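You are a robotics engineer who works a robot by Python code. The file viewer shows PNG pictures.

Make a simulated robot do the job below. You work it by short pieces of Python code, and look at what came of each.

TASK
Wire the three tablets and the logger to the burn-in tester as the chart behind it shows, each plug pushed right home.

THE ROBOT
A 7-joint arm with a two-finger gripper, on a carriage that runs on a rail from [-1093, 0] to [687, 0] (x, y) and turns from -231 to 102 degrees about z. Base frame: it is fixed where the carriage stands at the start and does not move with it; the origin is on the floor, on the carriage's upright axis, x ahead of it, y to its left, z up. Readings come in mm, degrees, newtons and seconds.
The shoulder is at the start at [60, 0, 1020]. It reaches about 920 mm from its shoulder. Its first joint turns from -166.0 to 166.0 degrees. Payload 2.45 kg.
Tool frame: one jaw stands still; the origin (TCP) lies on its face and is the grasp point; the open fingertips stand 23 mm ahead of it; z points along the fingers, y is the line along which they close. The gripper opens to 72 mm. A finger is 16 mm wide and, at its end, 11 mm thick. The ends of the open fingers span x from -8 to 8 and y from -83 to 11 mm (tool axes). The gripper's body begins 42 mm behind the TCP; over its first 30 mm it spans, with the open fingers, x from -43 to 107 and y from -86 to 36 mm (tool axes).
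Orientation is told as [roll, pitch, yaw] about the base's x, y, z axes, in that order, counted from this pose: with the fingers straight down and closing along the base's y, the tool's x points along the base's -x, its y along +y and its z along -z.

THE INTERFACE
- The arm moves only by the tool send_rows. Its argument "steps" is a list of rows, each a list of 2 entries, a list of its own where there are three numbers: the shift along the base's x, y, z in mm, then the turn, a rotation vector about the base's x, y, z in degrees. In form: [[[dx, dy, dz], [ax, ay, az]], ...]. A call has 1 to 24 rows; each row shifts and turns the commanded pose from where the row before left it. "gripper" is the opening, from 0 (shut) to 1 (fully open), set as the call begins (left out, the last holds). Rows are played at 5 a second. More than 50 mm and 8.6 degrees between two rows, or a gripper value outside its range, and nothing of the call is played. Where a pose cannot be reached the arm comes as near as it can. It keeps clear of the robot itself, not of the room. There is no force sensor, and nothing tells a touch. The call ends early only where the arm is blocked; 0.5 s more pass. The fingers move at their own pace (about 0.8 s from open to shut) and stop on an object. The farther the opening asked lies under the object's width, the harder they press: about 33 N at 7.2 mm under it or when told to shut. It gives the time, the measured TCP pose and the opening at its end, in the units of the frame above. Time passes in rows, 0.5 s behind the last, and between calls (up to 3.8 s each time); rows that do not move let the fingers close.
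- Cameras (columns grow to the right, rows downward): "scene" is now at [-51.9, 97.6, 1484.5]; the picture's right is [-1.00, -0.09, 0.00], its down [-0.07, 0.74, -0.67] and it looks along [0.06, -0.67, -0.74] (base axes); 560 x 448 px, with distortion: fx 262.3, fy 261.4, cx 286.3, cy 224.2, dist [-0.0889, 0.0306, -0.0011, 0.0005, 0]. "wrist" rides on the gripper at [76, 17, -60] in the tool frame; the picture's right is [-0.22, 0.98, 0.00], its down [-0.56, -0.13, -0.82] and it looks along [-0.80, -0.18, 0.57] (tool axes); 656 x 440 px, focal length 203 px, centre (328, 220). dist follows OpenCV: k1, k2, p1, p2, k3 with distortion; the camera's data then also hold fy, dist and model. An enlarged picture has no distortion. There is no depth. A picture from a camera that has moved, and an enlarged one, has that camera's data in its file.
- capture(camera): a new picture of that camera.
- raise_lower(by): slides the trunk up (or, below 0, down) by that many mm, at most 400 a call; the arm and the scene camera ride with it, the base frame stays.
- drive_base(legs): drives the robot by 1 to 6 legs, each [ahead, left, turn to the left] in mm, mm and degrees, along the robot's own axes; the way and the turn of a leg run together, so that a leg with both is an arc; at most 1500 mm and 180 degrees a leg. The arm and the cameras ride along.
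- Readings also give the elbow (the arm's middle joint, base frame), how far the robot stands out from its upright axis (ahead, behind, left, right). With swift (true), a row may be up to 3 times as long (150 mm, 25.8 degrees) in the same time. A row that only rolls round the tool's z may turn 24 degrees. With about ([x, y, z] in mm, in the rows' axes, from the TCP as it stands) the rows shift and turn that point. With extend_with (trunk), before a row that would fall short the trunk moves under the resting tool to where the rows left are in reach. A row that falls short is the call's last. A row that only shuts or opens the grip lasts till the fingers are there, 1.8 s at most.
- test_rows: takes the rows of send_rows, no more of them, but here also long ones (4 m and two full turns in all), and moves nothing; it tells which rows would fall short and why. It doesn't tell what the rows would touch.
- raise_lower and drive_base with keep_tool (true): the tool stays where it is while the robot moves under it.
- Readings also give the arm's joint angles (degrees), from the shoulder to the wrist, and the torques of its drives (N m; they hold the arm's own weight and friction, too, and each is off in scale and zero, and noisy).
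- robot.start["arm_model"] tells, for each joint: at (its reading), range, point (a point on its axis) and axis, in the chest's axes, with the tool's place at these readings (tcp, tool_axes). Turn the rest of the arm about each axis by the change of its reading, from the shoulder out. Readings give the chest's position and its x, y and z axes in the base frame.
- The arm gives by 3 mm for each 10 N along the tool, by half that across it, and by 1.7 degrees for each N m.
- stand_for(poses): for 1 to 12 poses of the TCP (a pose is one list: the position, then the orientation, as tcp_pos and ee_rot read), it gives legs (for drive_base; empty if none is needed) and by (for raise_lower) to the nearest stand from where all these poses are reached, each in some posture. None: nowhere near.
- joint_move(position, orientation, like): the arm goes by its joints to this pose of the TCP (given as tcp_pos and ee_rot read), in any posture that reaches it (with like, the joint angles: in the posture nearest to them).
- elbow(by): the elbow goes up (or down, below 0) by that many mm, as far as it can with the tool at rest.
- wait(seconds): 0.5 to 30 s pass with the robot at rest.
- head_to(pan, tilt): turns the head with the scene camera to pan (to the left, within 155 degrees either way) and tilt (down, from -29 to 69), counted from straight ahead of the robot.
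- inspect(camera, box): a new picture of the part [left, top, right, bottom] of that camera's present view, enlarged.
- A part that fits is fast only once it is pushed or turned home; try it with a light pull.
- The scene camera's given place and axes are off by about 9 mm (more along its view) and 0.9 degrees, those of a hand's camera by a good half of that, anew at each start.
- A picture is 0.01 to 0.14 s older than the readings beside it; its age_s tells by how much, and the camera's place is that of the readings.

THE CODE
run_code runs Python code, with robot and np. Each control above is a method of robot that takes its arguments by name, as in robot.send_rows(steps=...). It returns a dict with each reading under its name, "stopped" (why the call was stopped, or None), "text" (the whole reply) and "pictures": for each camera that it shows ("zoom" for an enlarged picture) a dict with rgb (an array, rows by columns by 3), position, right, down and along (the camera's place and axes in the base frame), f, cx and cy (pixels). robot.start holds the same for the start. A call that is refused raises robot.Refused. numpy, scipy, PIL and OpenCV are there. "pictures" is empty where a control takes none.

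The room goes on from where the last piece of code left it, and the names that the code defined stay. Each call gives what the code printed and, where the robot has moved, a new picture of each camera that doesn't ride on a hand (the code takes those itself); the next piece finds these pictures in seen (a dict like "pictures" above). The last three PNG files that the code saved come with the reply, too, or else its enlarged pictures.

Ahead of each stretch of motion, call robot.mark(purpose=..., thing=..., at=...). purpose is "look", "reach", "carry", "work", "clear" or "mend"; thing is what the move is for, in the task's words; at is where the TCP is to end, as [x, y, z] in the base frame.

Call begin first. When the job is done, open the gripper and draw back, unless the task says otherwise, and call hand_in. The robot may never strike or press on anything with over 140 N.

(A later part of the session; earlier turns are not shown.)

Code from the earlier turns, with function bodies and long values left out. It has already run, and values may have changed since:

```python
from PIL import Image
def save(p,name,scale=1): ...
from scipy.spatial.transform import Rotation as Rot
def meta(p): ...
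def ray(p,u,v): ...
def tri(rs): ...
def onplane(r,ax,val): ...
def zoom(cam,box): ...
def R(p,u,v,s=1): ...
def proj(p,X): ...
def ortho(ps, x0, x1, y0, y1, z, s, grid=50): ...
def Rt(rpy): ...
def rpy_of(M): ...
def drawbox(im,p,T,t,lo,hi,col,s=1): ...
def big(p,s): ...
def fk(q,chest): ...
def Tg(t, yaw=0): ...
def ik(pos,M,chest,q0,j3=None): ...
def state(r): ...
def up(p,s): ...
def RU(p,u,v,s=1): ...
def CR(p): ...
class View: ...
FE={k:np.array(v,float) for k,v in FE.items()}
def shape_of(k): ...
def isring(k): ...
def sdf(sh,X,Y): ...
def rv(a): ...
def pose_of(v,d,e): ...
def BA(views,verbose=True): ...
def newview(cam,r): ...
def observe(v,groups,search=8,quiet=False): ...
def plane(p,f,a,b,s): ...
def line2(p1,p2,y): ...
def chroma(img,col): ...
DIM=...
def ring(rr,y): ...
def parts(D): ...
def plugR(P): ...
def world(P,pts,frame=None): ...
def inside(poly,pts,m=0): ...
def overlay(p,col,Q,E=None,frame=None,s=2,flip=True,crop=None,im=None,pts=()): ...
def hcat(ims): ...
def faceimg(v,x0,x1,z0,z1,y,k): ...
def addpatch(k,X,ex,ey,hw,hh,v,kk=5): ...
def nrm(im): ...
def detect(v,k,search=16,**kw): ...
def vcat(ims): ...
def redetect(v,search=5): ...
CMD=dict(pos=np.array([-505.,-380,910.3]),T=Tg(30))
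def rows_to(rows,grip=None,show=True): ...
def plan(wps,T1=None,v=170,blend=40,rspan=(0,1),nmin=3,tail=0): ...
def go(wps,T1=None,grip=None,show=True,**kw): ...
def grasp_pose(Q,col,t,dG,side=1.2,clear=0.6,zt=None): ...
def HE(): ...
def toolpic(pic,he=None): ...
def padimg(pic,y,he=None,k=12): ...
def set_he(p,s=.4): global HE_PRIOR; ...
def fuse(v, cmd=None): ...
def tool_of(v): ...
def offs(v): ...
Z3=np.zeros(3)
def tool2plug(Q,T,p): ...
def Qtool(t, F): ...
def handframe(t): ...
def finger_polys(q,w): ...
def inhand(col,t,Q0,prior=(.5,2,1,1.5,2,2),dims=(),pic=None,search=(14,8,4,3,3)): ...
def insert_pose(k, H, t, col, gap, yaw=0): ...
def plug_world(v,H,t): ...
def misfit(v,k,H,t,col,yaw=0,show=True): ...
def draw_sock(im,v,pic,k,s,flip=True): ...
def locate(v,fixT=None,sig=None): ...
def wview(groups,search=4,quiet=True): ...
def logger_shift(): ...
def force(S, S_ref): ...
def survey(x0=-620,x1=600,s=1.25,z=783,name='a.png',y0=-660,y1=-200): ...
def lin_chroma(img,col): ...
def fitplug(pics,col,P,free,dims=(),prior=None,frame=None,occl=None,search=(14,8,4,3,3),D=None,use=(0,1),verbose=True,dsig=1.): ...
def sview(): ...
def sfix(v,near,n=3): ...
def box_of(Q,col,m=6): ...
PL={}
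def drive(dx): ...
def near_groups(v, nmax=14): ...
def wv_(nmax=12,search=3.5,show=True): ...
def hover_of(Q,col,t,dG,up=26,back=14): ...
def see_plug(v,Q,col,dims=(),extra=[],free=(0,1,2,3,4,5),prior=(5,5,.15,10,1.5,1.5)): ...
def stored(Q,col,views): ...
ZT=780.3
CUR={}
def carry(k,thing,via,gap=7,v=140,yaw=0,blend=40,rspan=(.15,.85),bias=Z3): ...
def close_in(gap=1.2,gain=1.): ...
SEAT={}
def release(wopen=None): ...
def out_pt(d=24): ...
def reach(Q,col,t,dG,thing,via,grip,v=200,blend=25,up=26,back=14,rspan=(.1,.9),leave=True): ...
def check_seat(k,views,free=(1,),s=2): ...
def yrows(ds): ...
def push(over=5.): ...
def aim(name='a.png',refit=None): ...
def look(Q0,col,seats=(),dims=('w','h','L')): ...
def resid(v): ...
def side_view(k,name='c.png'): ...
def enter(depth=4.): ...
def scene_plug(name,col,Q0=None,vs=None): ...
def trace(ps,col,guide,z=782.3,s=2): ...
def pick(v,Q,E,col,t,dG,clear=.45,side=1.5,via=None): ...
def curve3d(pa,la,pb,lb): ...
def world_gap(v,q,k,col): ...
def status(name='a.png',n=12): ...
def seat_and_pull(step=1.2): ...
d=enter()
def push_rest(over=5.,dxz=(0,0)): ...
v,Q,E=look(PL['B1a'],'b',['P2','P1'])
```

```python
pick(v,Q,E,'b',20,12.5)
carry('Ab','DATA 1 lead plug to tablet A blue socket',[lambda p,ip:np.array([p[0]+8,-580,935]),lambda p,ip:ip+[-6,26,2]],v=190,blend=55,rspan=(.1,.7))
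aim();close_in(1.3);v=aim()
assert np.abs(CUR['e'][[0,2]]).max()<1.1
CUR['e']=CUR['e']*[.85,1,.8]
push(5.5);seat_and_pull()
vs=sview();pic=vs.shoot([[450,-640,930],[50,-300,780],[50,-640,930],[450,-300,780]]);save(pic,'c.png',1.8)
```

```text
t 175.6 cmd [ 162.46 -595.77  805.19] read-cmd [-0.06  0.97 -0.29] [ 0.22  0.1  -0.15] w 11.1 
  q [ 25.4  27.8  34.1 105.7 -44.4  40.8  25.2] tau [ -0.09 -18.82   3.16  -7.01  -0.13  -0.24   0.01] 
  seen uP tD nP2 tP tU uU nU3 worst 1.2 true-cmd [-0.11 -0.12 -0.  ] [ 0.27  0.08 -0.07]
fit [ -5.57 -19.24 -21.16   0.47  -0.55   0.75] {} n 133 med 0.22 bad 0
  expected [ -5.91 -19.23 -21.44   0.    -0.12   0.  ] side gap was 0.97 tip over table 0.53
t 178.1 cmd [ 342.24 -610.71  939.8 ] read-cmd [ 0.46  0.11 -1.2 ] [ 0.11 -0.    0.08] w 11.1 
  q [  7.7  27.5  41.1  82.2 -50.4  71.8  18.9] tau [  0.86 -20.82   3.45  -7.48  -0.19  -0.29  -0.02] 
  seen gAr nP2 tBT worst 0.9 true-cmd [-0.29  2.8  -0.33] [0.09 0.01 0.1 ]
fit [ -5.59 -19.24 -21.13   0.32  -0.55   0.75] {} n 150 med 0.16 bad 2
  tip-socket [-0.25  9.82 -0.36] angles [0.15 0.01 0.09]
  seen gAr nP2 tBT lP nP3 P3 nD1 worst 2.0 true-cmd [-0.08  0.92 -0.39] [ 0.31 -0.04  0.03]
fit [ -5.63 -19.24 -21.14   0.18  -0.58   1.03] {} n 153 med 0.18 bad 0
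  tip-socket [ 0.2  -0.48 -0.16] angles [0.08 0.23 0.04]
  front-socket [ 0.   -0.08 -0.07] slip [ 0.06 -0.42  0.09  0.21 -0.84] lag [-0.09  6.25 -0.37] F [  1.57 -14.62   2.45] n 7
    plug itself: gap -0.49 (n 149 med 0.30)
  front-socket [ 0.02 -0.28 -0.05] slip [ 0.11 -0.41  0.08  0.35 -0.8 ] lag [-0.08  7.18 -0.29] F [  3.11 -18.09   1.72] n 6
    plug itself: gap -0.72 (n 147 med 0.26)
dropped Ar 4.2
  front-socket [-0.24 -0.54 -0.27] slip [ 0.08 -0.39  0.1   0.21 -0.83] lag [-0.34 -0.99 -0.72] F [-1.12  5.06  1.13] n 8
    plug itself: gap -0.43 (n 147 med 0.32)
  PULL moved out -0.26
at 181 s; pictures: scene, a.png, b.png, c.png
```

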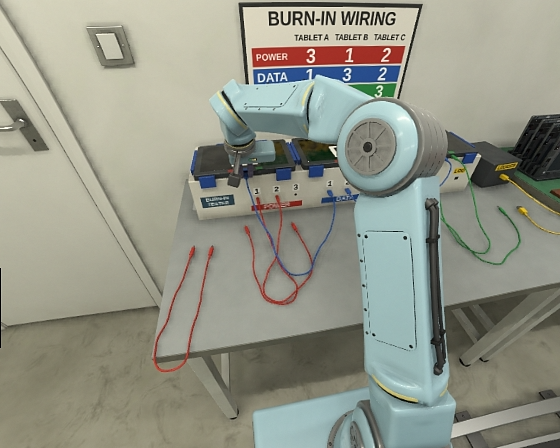

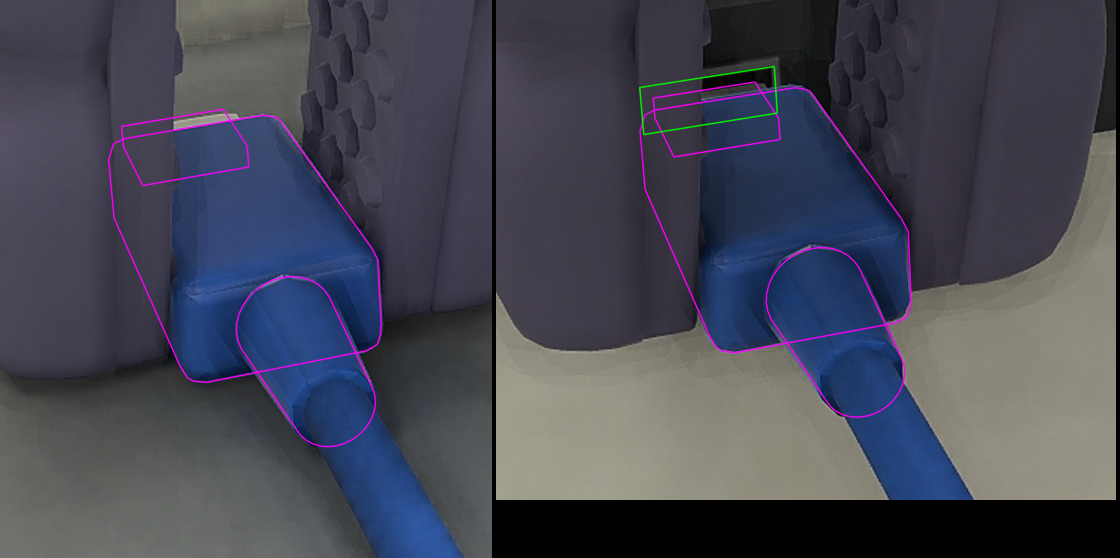

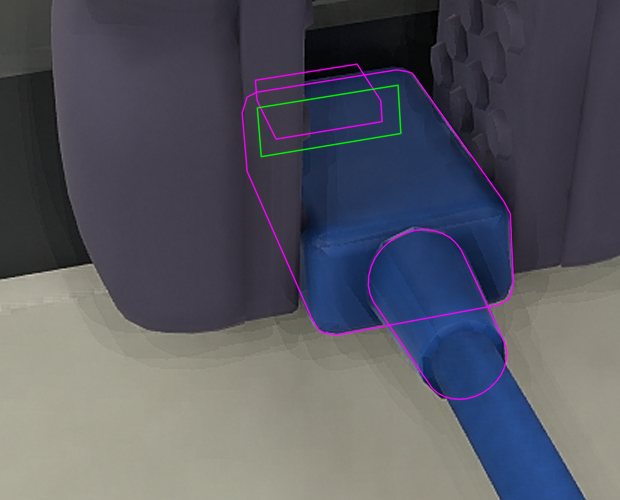

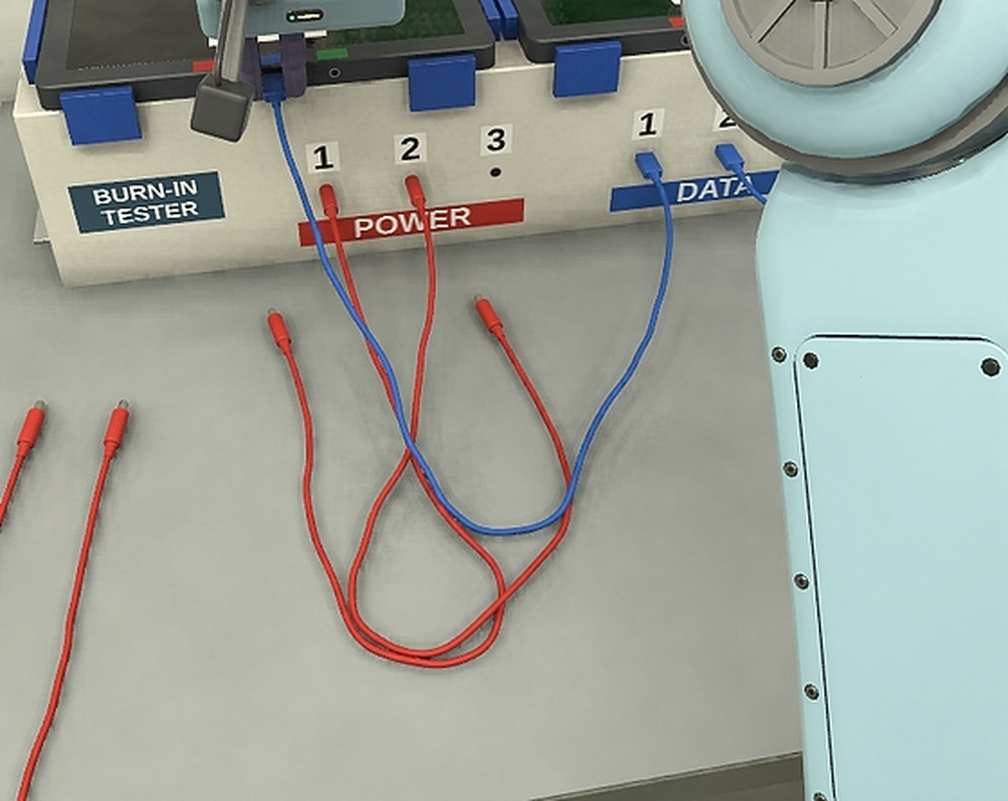

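```python
sfix(vs,np.array([280.,-610,830]));Cs=vs.cp(pic)
def from_px(C,front,rear,s,col):
    z=ZT+DIM[col]['h']/2;a=onplane(R(C,*front,s),2,z);b=onplane(R(C,*rear,s),2,z);d=b-a
    return np.r_[a,np.degrees(np.arctan2(-d[0],d[1])),0,0]
ims=[]
for n,(a,b) in {'R3b':((482,303),(496,328)),'R2a':((275,317),(283,343)),'R1a':((36,413),(25,446)),'R1b':((121,413),(113,446))}.items():
    PL[n]=from_px(Cs,a,b,1.8,'r');Q0=PL[n].copy();p_=vs.shoot(box_of(Q0,'r',15));PL[n],E=fitplug([vs.cp(p_)],'r',Q0,[0,1,3],search=(20,12,8,4,3));ims.append(overlay(vs.cp(p_),'r',PL[n],s=3,flip=False,crop=30))
Image.fromarray(hcat(ims)).save('c.png')
_wv=wv_
def wv_(nmax=12,search=3.5,show=True):
    v=_wv(nmax,search,False)
    if len(v.obs)<6: v=_wv(nmax+10,search,False)
    T,p=tool_of(v)
    if show: print('  seen',' '.join(v.obs),'true-cmd',p-CMD['pos'],np.degrees(Rot.from_matrix(T@CMD['T'].T).as_rotvec()))
    return v
release()
reach(PL['R3b'],'r',20,13,'free plug of the POWER 2 lead, for tablet C',[lambda o,h:np.array([h[0]+8,h[1]-25,o[2]-5])],15.5,v=190,blend=60,up=32,back=16,rspan=(.15,.8))
v,Q,E=look(PL['R3b'],'r',[],dims=())
```

```text
fit [ 223.73 -573.66  784.93    9.63    0.      0.  ] {} n 54 med 0.27 bad 0
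fit [ 353.24 -583.65  784.93   10.44    0.      0.  ] {} n 51 med 0.29 bad 0
fit [ 491.57 -526.91  784.93  -10.24    0.      0.  ] {} n 67 med 0.29 bad 0
fit [ 444.51 -518.43  784.93  -10.21    0.      0.  ] {} n 64 med 0.32 bad 0
t 184.2 cmd [ 223.69 -536.75  837.25] read-cmd [ 1.41  0.15 -0.35] [-0.2  -0.03  0.27] w 15.2 
  q [ 30.5  19.4  44.5 114.4 -35.1  38.7   9.1] tau [  0.39 -14.97   2.68  -6.86  -0.25  -0.13  -0.03] 
  seen P3 lP tBT tD rD Ar true-cmd [ 0.47  0.65 -0.35] [-0.34 -0.08  0.27]
fit [ 223.85 -574.24  784.66    9.83   -0.88    0.  ] {} n 220 med 0.18 bad 0
at 184 s; pictures: scene, c.png, a.png, b.png
```

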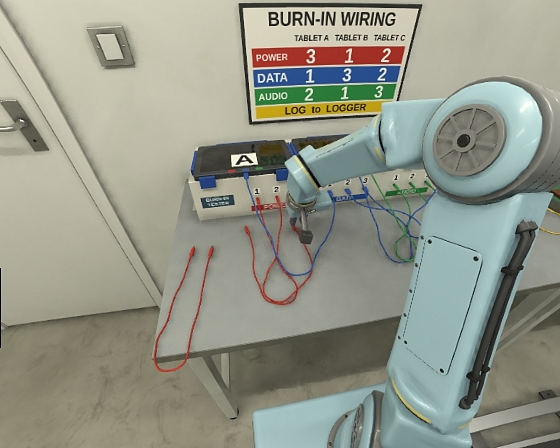

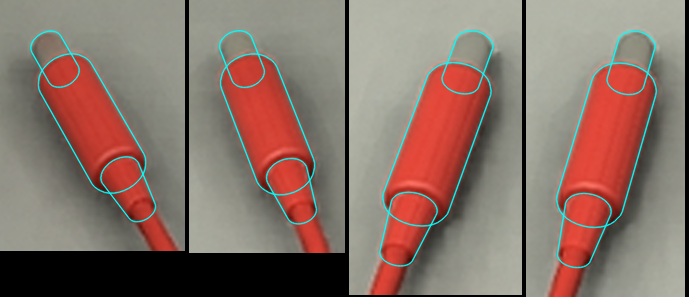

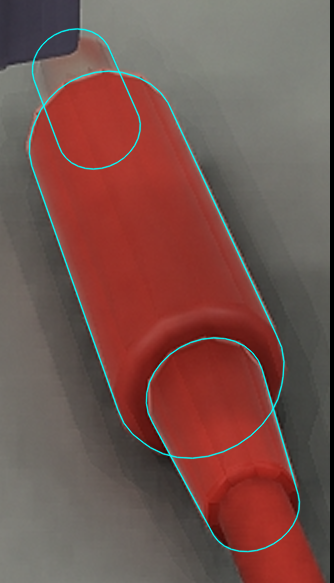

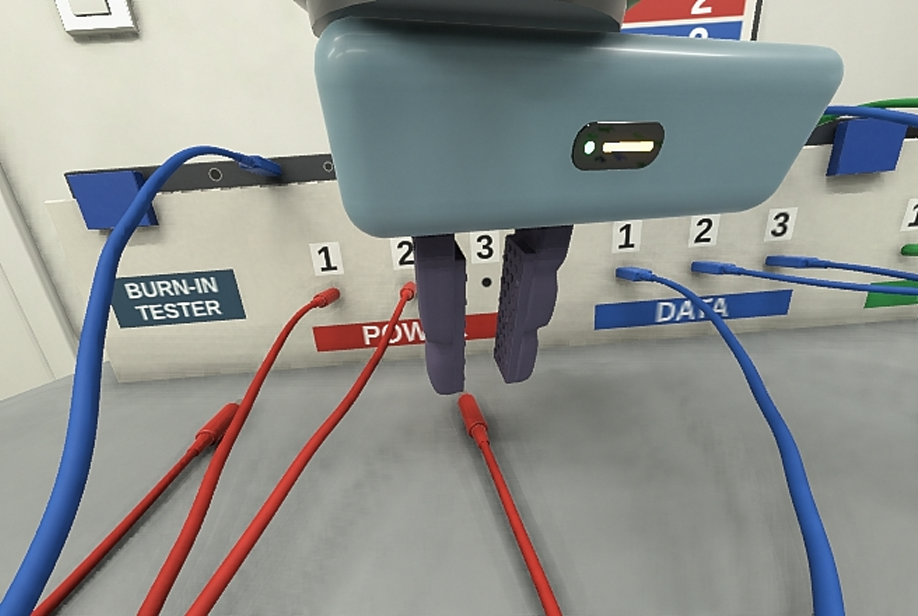

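```python
pick(v,Q,E,'r',20,13.3,clear=.3)
H=CUR['H'].copy();ip,iT=insert_pose('Cr',H,20,'r',7)
robot.mark(purpose='carry',thing='POWER 2 lead plug to tablet C red socket',at=[float(a) for a in ip])
p=CMD['pos'];go([[p[0]-8,-572,975],[-20,-575,975]],iT,v=170,blend=60)
vs=sview();pic=vs.shoot([[420,-640,960],[-80,-300,780],[-80,-640,960],[420,-300,780]]);save(pic,'c.png',1.9)
v=wv_();Image.fromarray(up(v.pics[0],1.4)).save('b.png')
```

```text
t 186.1 cmd [ 225.9  -553.46  805.3 ] read-cmd [-0.8   0.26  0.7 ] [-0.09  0.25  0.04] w 8.1 
  q [ 25.   24.   39.4 113.5 -39.7  35.9  14.6] tau [  0.19 -16.66   2.79  -6.46  -0.2   -0.25   0.01] 
  seen tP lP tD tBT Ar true-cmd [ 0.15  0.02 -0.37] [-0.1   0.34 -0.02]
fit [ -4.47 -20.29 -19.66  -0.49  -1.27   0.  ] {} n 131 med 0.36 bad 3
  expected [ -4.18 -20.26 -20.2    0.    -1.19   0.  ] side gap was 0.85 tip over table 0.28
t 189.4 cmd [ -20. -575.  975.] read-cmd [-0.6  1.  -0.4] [-0.13  0.38  0.23] w 8.1 
  q [ 52.1  23.5  43.1  82.  -33.4  73.2 -30.6] tau [  0.55 -18.08   3.28  -7.78   0.05  -0.44   0.04] 
  seen gBg gBb nD3 Br gBr LB nD2 nD1 nU1 nU2 lU rD true-cmd [ 0.4   0.45 -0.9 ] [-0.15  0.44  0.23]
at 190 s; pictures: scene, c.png, b.png
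```

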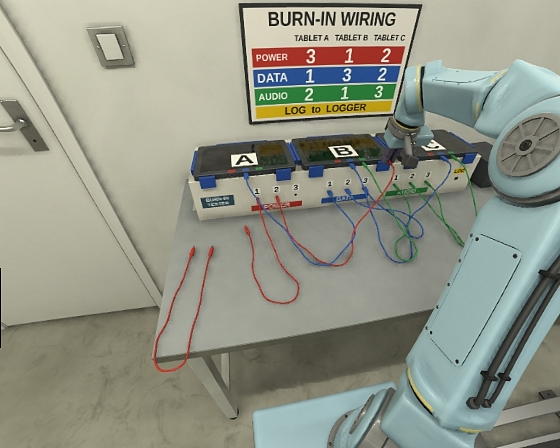

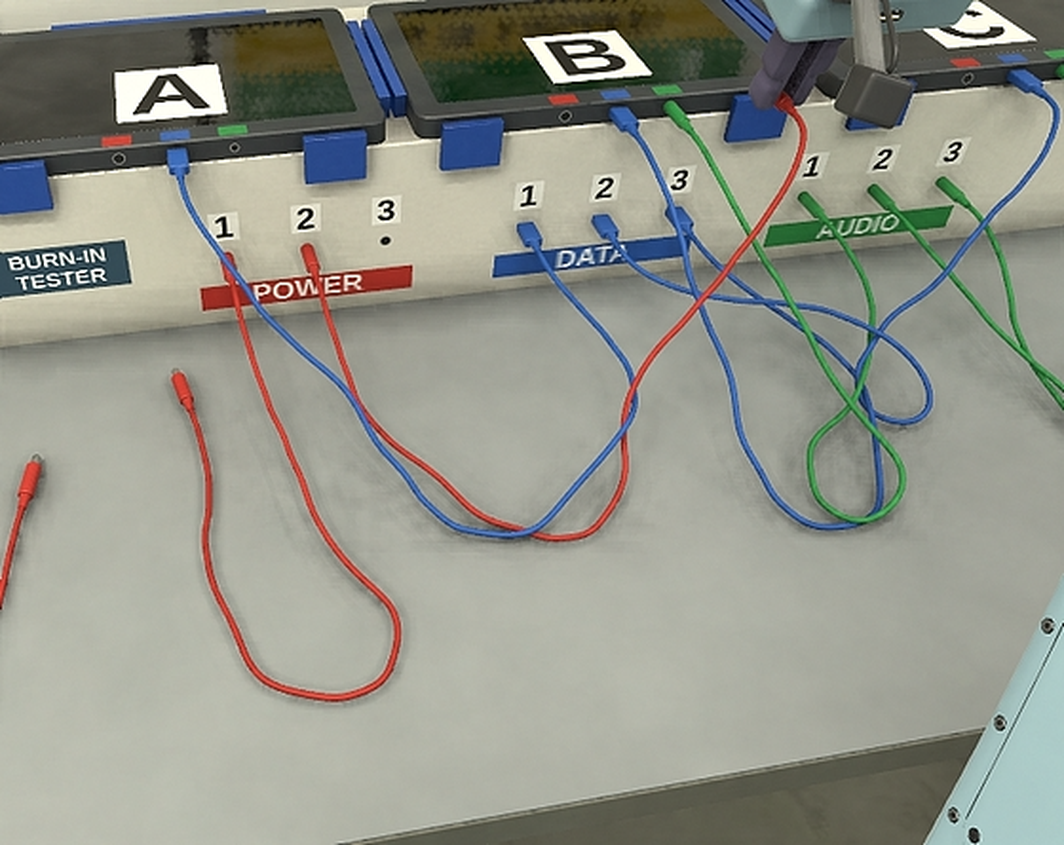

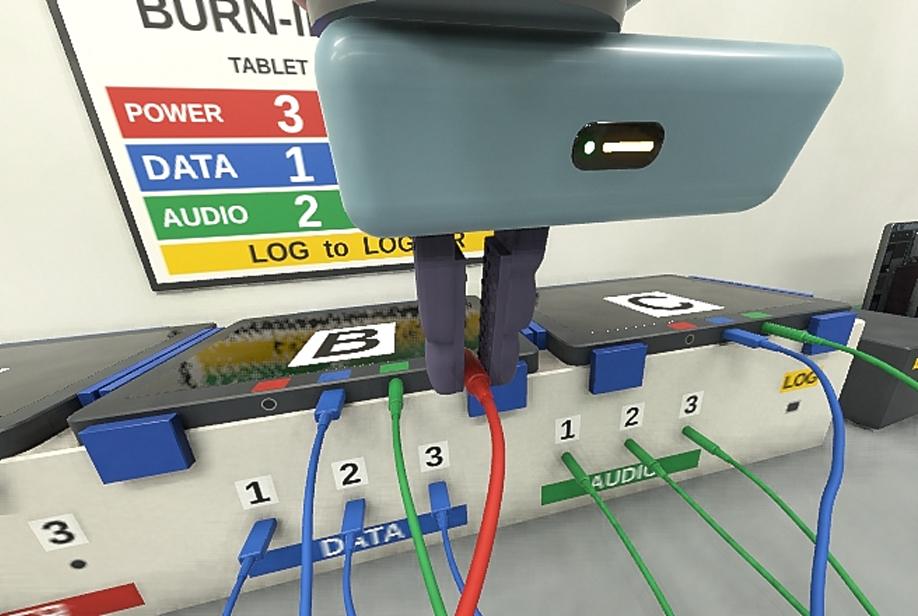

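```python
Sfree=v.S
CUR['k']='Cr';CUR['thing']='POWER 2 lead plug to tablet C red socket'
go([[-150,-580,958]],iT,v=120)
vs=sview();pic=vs.shoot([[350,-640,960],[-200,-350,780],[-200,-640,960],[350,-350,780]]);save(pic,'c.png',2)
Hn,q=inhand('r',20,CUR['Hg'],prior=(.3,.02,.3,.7,1.,.01));print(CUR['Hg'])
v=wv_();Image.fromarray(up(v.pics[0],1.4)).save('b.png')
```

```text
t 191.4 cmd [-150. -580.  958.] read-cmd [-0.9  1.9 -0.4] [-0.13  0.38  0.23] w 8.1 
  q [ 56.   34.   38.6  67.3 -36.4  80.  -45.6] tau [  0.11 -22.94   4.15  -7.84   0.08  -0.38   0.02] 
fit [ -4.22 -20.29 -19.82   0.03  -0.83  -0.  ] {} n 90 med 0.32 bad 1
[ -4.47 -20.29 -19.66  -0.49  -1.27   0.  ]
  seen nU2 nU1 tU gCb gCg nLOG nU3 gBg lU nD3 true-cmd [-0.19  0.77 -0.47] [-0.28  0.36  0.3 ]
at 192 s; pictures: scene, c.png, b.png
```

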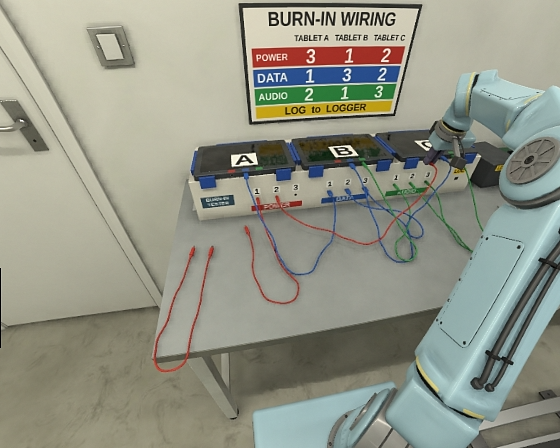

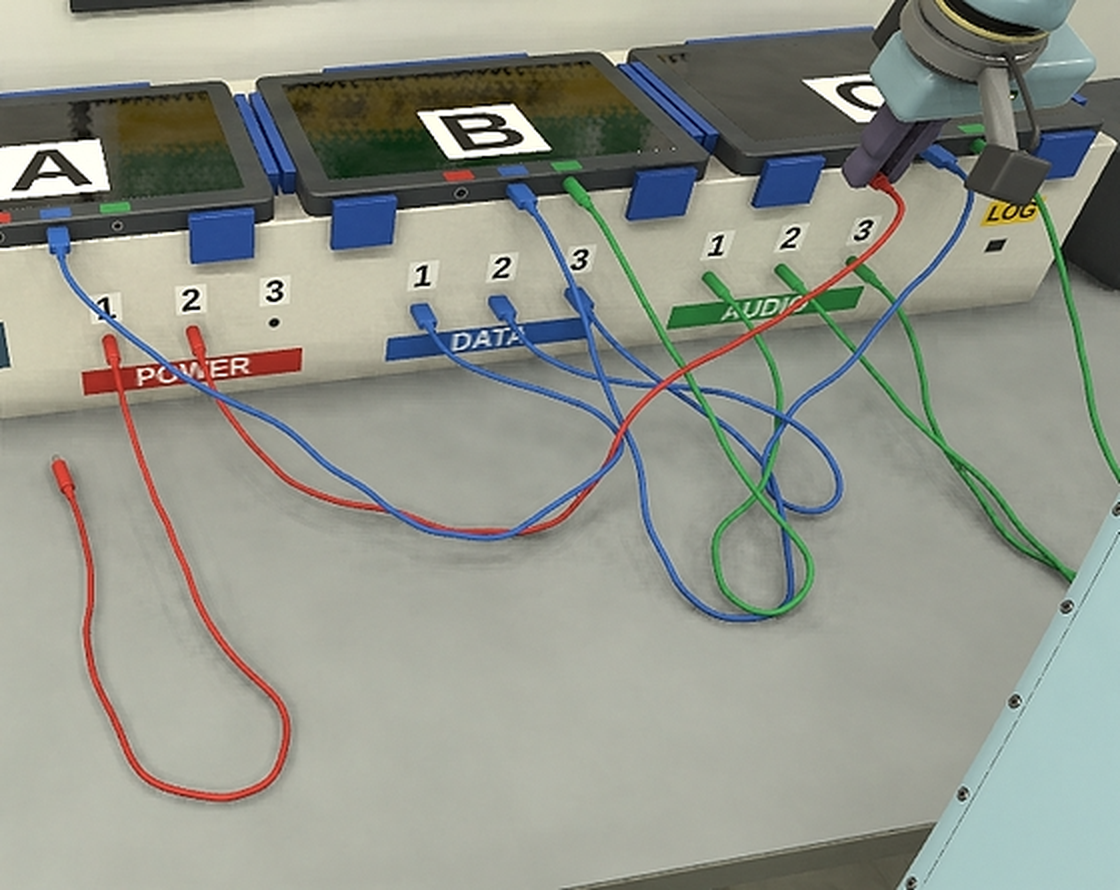

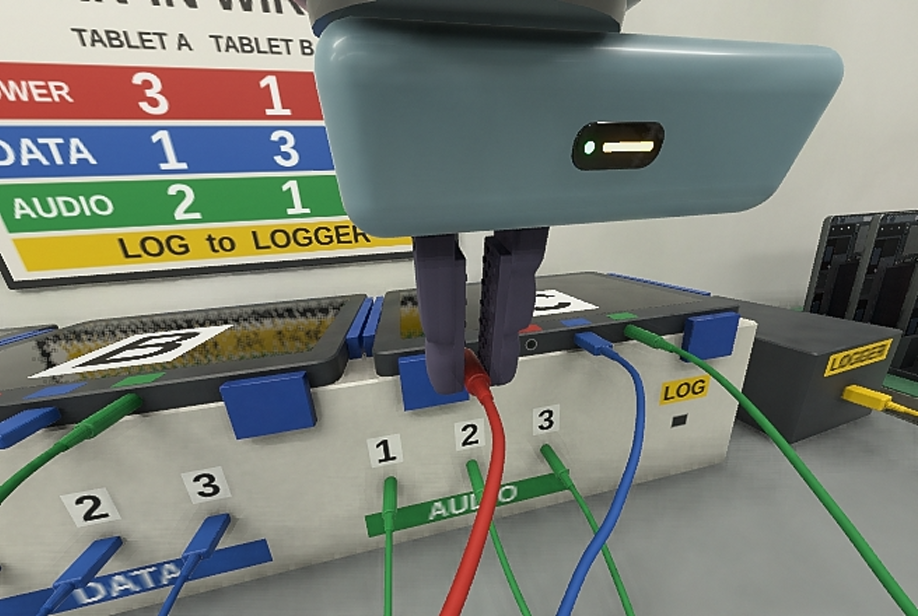

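```python
CUR['H']=np.array([-4.22,-20.28,-19.9,0,-.9,0]);CUR['Hg']=Hn
ip,iT=insert_pose('Cr',CUR['H'],20,'r',7)
go([ip+[4,14,2],ip],iT,v=100,blend=15)
v=aim();CUR['e'][1]=min(CUR['e'][1],8.3);close_in(1.5);v=aim()
vs=sview();pic=vs.shoot([[350,-640,960],[-230,-350,780],[-230,-640,960],[350,-350,780]]);save(pic,'c.png',2)
```

```text
t 193.9 cmd [-203.17 -608.26  938.19] read-cmd [-1.03 -0.54  0.21] [0.3  0.28 0.2 ] w 8.1 
  q [ 52.9  43.6  37.   52.4 -42.3  87.  -51. ] tau [  0.16 -26.26   4.22  -7.1    0.04  -0.35   0.02] 
  seen nU2 rU nU1 uU nLOG LOG true-cmd [-0.34  0.61 -0.39] [0.32 0.28 0.1 ]
fit [ -4.22 -20.29 -19.85   0.06  -0.71  -0.  ] {} n 83 med 0.38 bad 2
  tip-socket [-0.39  7.71 -0.53] angles [0.1  0.32 0.28]
  seen nU2 rU nU1 uU nLOG LOG true-cmd [-0.94  0.01 -1.22] [0.33 0.31 0.08]
fit [ -4.27 -20.29 -19.48  -0.02  -1.69  -0.  ] {} n 113 med 0.49 bad 1
  tip-socket [-0.62  0.91 -0.84] angles [0.08 0.33 0.31]
at 195 s; pictures: scene, a.png, c.png
```

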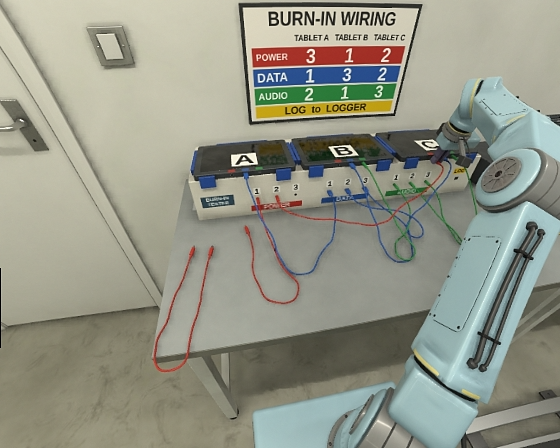

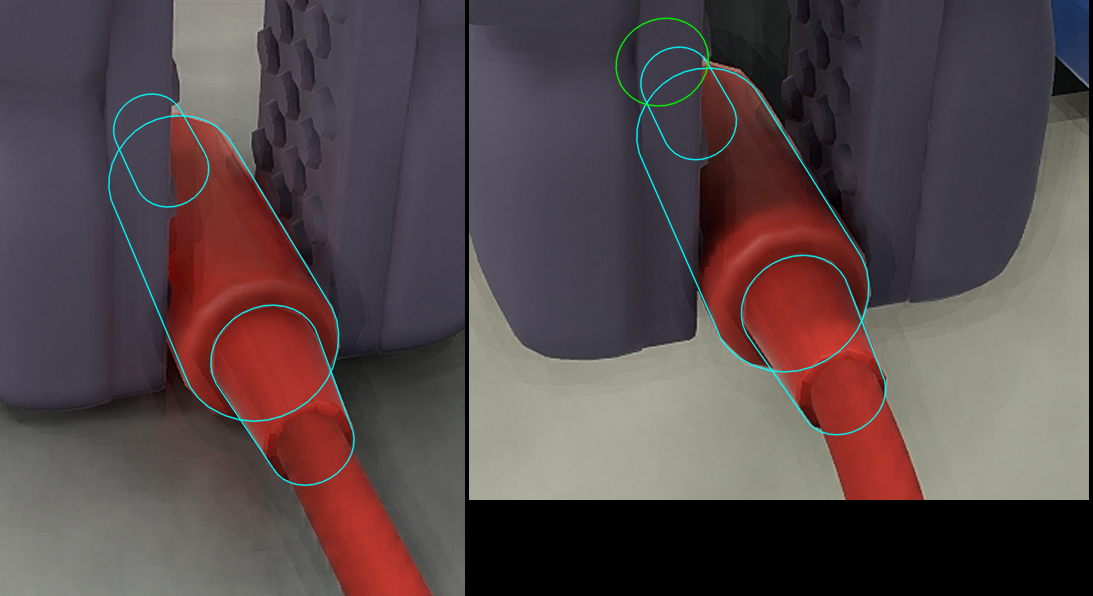

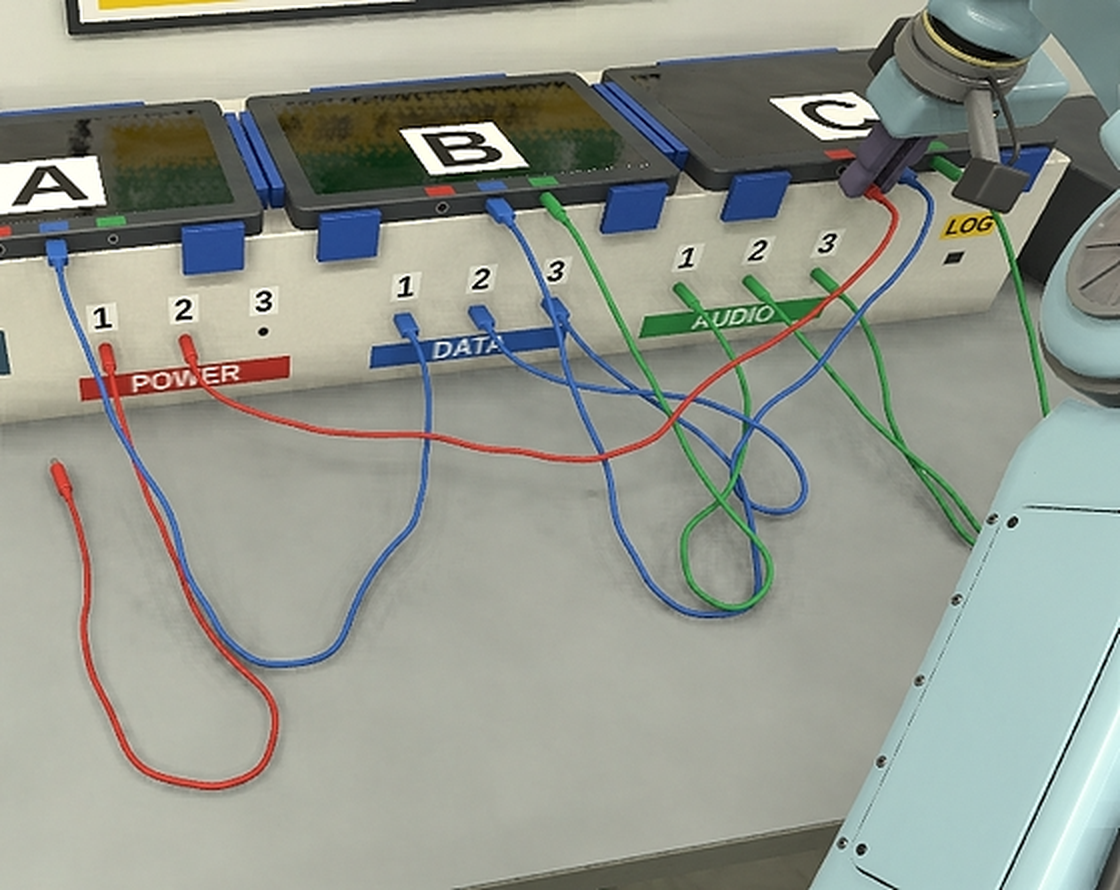

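```python
CUR['e']=np.array([-.55,CUR['e'][1],-.55])
d=enter();assert d>2.0
push_rest(6.,(0,0));seat_and_pull()
```

```text
front-socket [ 0.18  5.91 -0.12] slip [-0.07 -0.2   0.26  0.03 -0.53] lag [-0.69  1.36 -1.03] F [-1.22 -3.17  1.49] n 5
    plug itself: gap 5.50 (n 114 med 0.47)
  tip depth 2.6 lag 1.3
  front-socket [ 0.11 -1.72 -0.23] slip [-0.07  0.03  0.27 -0.11 -0.15] lag [-0.78  4.17 -1.02] F [ -2.64 -11.3    3.1 ] n 5
    plug itself: gap -2.03 (n 114 med 0.34)
  front-socket [ 0.16 -1.96 -0.24] slip [-0.07 -0.01  0.23 -0.07 -0.14] lag [-0.72  5.05 -0.95] F [ -3.89 -15.73   3.73] n 5
    plug itself: gap -2.35 (n 115 med 0.40)
  front-socket [ 0.47 -1.67 -0.24] slip [-0.08 -0.01  0.24  0.01 -0.2 ] lag [-0.39 -1.34 -1.2 ] F [2.13 3.61 2.67] n 5
    plug itself: gap -1.87 (n 116 med 0.47)
  PULL moved out 0.29
at 198 s; pictures: scene, b.png
```

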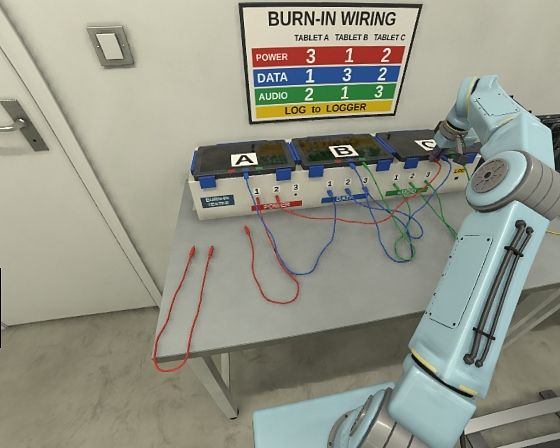

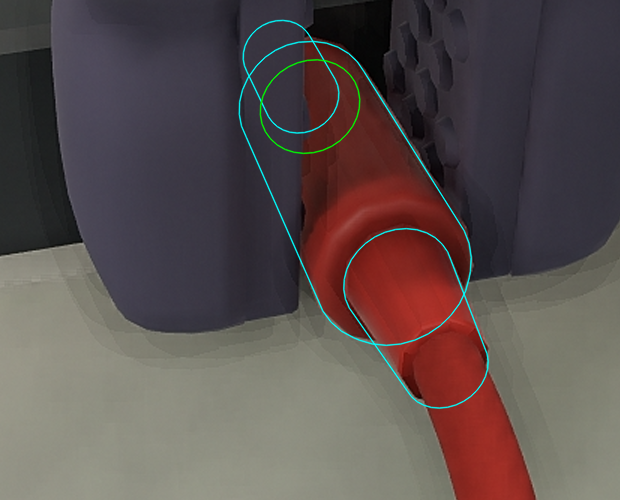

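```python
v=_wv(30,4);Image.fromarray(up(v.pics[0],1.4)).save('b.png')
print(resid(v))
Fw,_=plug_world(v,CUR['H'],20);print('front-socket',Fw-FE['Cr'])
Qw,Ew=world_gap(v,CUR['q'],'Cr','r');print('gap',Qw[:3]-FE['Cr'],Ew['n'],Ew['med'])
vs=sview();sfix(vs,np.array([-120.,-610,880]));print(list(vs.obs))
Image.fromarray(hcat([check_seat('Cr',[vs]),check_seat('P2',[vs]),check_seat('P1',[vs])])).save('a.png')
```

```text
seen nU2 nU1 rU nLOG LOG worst 2.4 true-cmd [-0.39 -1.34 -1.2 ] [0.39 0.32 0.09]
{'nU2': array([0.04, 0.02]), 'nU1': array([ 0.03, -0.04]), 'rU': array([-0.11,  0.26]), 'nLOG': array([ 0.01, -0.04]), 'LOG': array([ 0.  , -0.05])}
front-socket [ 0.47 -1.67 -0.24]
gap [ 0.18 -1.87 -0.1 ] 116 0.4689025107225513
['nU1', 'nU2', 'lU', 'nU3', 'nD3']
Traceback (most recent call last):
  File "code98", line 6, in <module>
    Image.fromarray(hcat([check_seat('Cr',[vs]),check_seat('P2',[vs]),check_seat('P1',[vs])])).save('a.png')
                          ~~~~~~~~~~^^^^^^^^^^^
  File "code52", line 14, in check_seat
    col=SEAT[k]['col'];Q0=np.r_[FE[k]+[0,.3,0],4.8 if k=='LGR' else 0,0,0];pics=[];oc=[]
        ~~~~^^^
KeyError: 'Cr'
at 198 s; pictures: b.png
```

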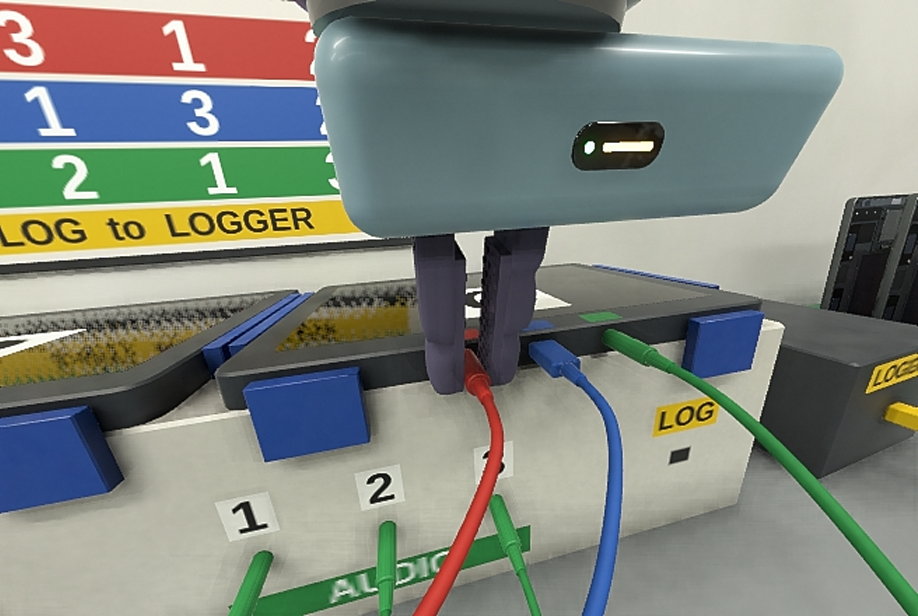

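```python
v.obs.pop('rU');print(locate(v),resid(v))
Fw,_=plug_world(v,CUR['H'],20);print('front-socket',Fw-FE['Cr'],'lag',offs(v)[0])
Qw,Ew=world_gap(v,CUR['q'],'Cr','r');print('gap',Qw[:3]-FE['Cr'],Ew['n'],Ew['med'])
SEAT['Cr']=dict(col='r',D=dict(DIM['r']))
Image.fromarray(hcat([check_seat('Cr',[vs]),check_seat('P2',[vs]),check_seat('P1',[vs])])).save('a.png')
Image.fromarray(overlay(v.cp(CUR['q']),'r',Qw,s=2,crop=120)).save('b.png')
```

```text
0.5320293229713263 {'nU2': array([0.02, 0.03]), 'nU1': array([-0.  , -0.02]), 'nLOG': array([-0.05, -0.04]), 'LOG': array([0.02, 0.02])}
front-socket [ 0.45 -1.51 -0.22] lag [-0.4  -1.14 -1.23]
gap [ 0.18 -1.68 -0.09] 115 0.4578087374214114
Cr body-face gap [-0.   -2.16  0.  ] [0.32 0.52 0.  ] n 17 med 0.41
P2 body-face gap [-0.01 -0.48  0.  ] [0.73 0.14 0.  ] n 45 med 0.40
P1 body-face gap [-0.01 -0.44  0.  ] [0.77 0.07 0.  ] n 43 med 0.38
at 198 s; pictures: a.png, b.png
```

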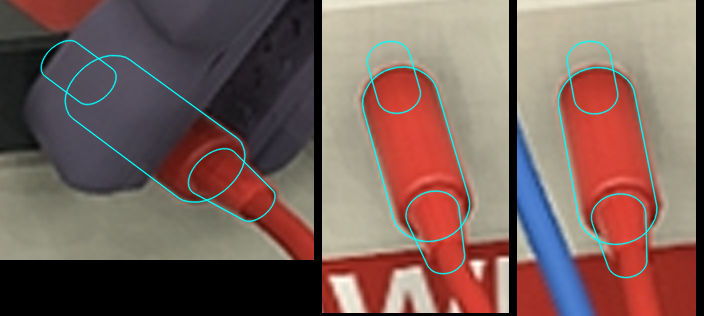

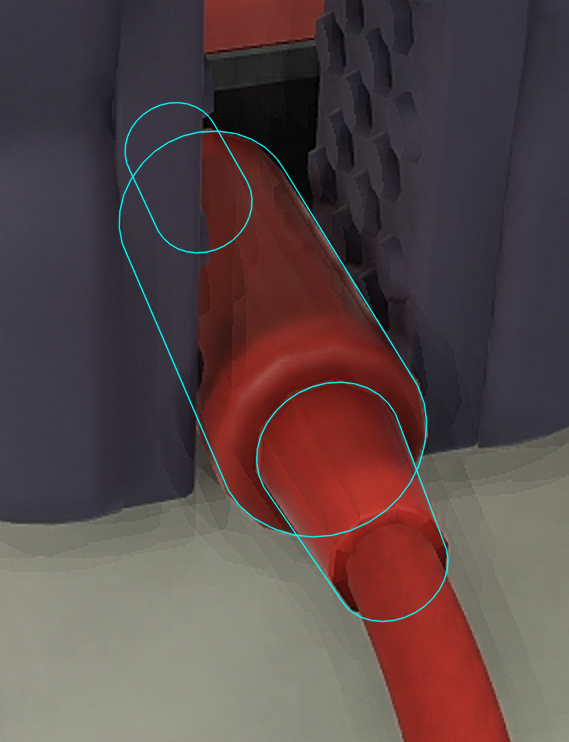

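```python
release()
gq,gT=grasp_pose(PL['R2a'],'r',30,13.5)
robot.mark(purpose='reach',thing='free plug of the POWER 1 lead, for tablet B',at=[float(a) for a in gq])
o=out_pt();go([o,[o[0]+60,-570,980],[gq[0]+5,-548,975],[gq[0]+22,-546,925]],gT,grip=15.5,v=240,blend=45)
v=wv_();Image.fromarray(up(v.pics[0],1.4)).save('b.png')
vs=sview();sfix(vs,np.array([120.,-610,880]));pic=vs.shoot([[450,-640,960],[150,-350,780],[150,-640,960],[450,-350,780]]);save(pic,'c.png',1.7)
Image.fromarray(hcat([check_seat(k,[vs]) for k in('Cr','Cb','Cg','Bb','Bg')])).save('a.png')
```

```text
t 202.2 cmd [ 376.45 -546.    925.  ] read-cmd [ 1.35 -0.3   0.  ] [ 0.33  0.41 -0.14] w 15.3 
  q [ 11.7  17.8  46.9 102.1 -48.6  48.9  29.6] tau [  0.   -15.01   2.52  -8.54  -0.33  -0.35  -0.08] 
dropped Ag 5.2
  seen nP1 nP2 tBT lP tP P3 nP3 nD1 true-cmd [0.06 1.17 0.01] [ 0.26  0.39 -0.11]
Cr body-face gap [0.  0.3 0. ] [0. 0. 0.] n 0 med 9.00
Cb body-face gap [0.  0.3 0. ] [0. 0. 0.] n 0 med 9.00
Cg body-face gap [0.  0.3 0. ] [0. 0. 0.] n 0 med 9.00
Bb body-face gap [ 0.   -0.42 -0.  ] [0.13 0.01 0.  ] n 53 med 0.25
Bg body-face gap [-0.01 -1.09  0.01] [0.63 0.61 0.  ] n 45 med 0.37
at 202 s; pictures: scene, b.png, c.png, a.png
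```

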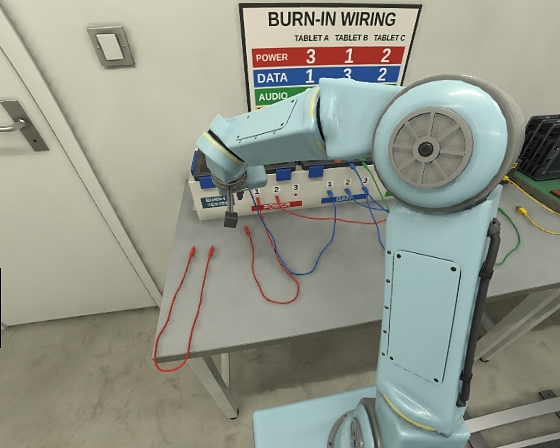

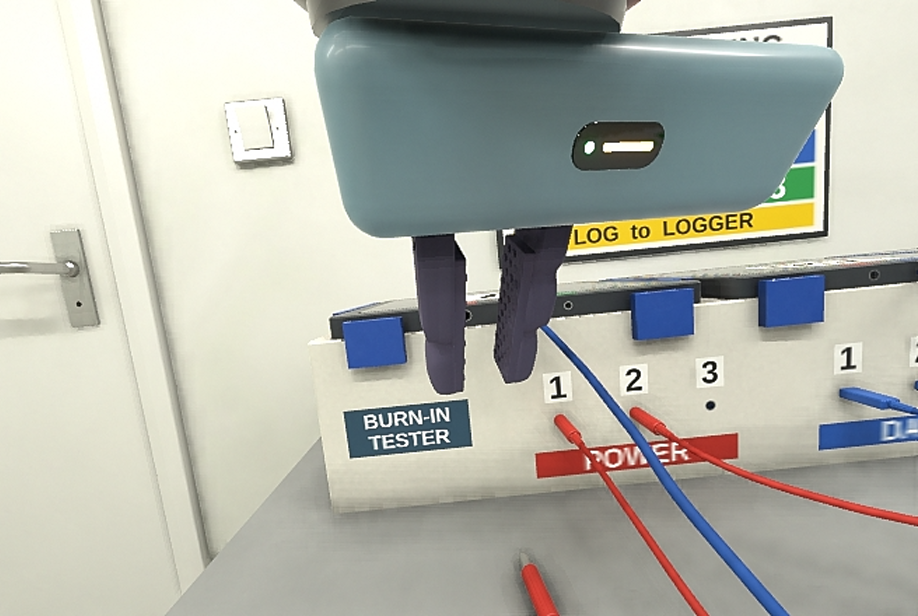

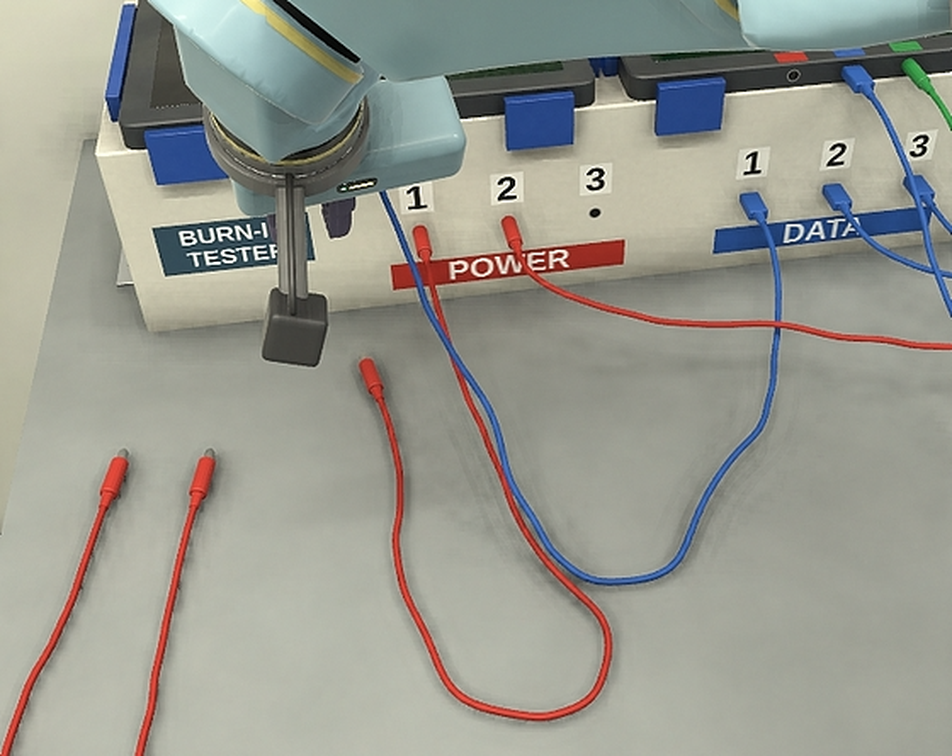

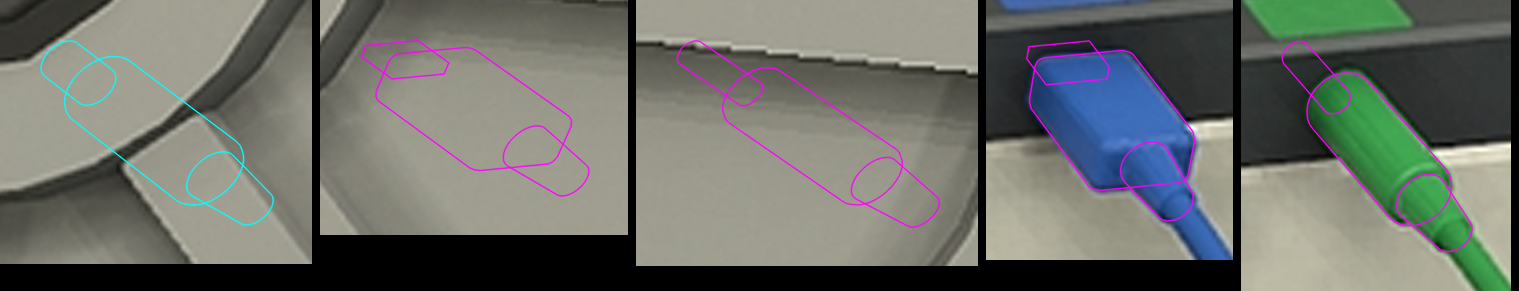

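```python
r=go([[gq[0]+20,-546,830]],gT,v=130)
v,Q,E=look(PL['R2a'],'r',[],dims=())
vs=sview();pic=vs.shoot([[450,-640,960],[150,-350,780],[150,-640,960],[450,-350,780]]);save(pic,'c.png',1.7)
```

```text
t 203.8 cmd [ 374.45 -546.    830.  ] read-cmd [-1.25  1.2  -0.7 ] [ 0.25  0.31 -0.09] w 15.3 
  q [  4.1  22.7  37.2 112.1 -59.1  33.8  49.2] tau [  0.13 -17.     2.75  -6.86  -0.4   -0.29  -0.01] 
  seen tP nP3 nD1 Br true-cmd [-0.74  0.43 -0.49] [-0.18  0.32 -0.17]
fit [ 353.06 -584.09  784.9    10.22   -0.34    0.  ] {} n 203 med 0.19 bad 0
at 204 s; pictures: scene, a.png, b.png, c.png
```

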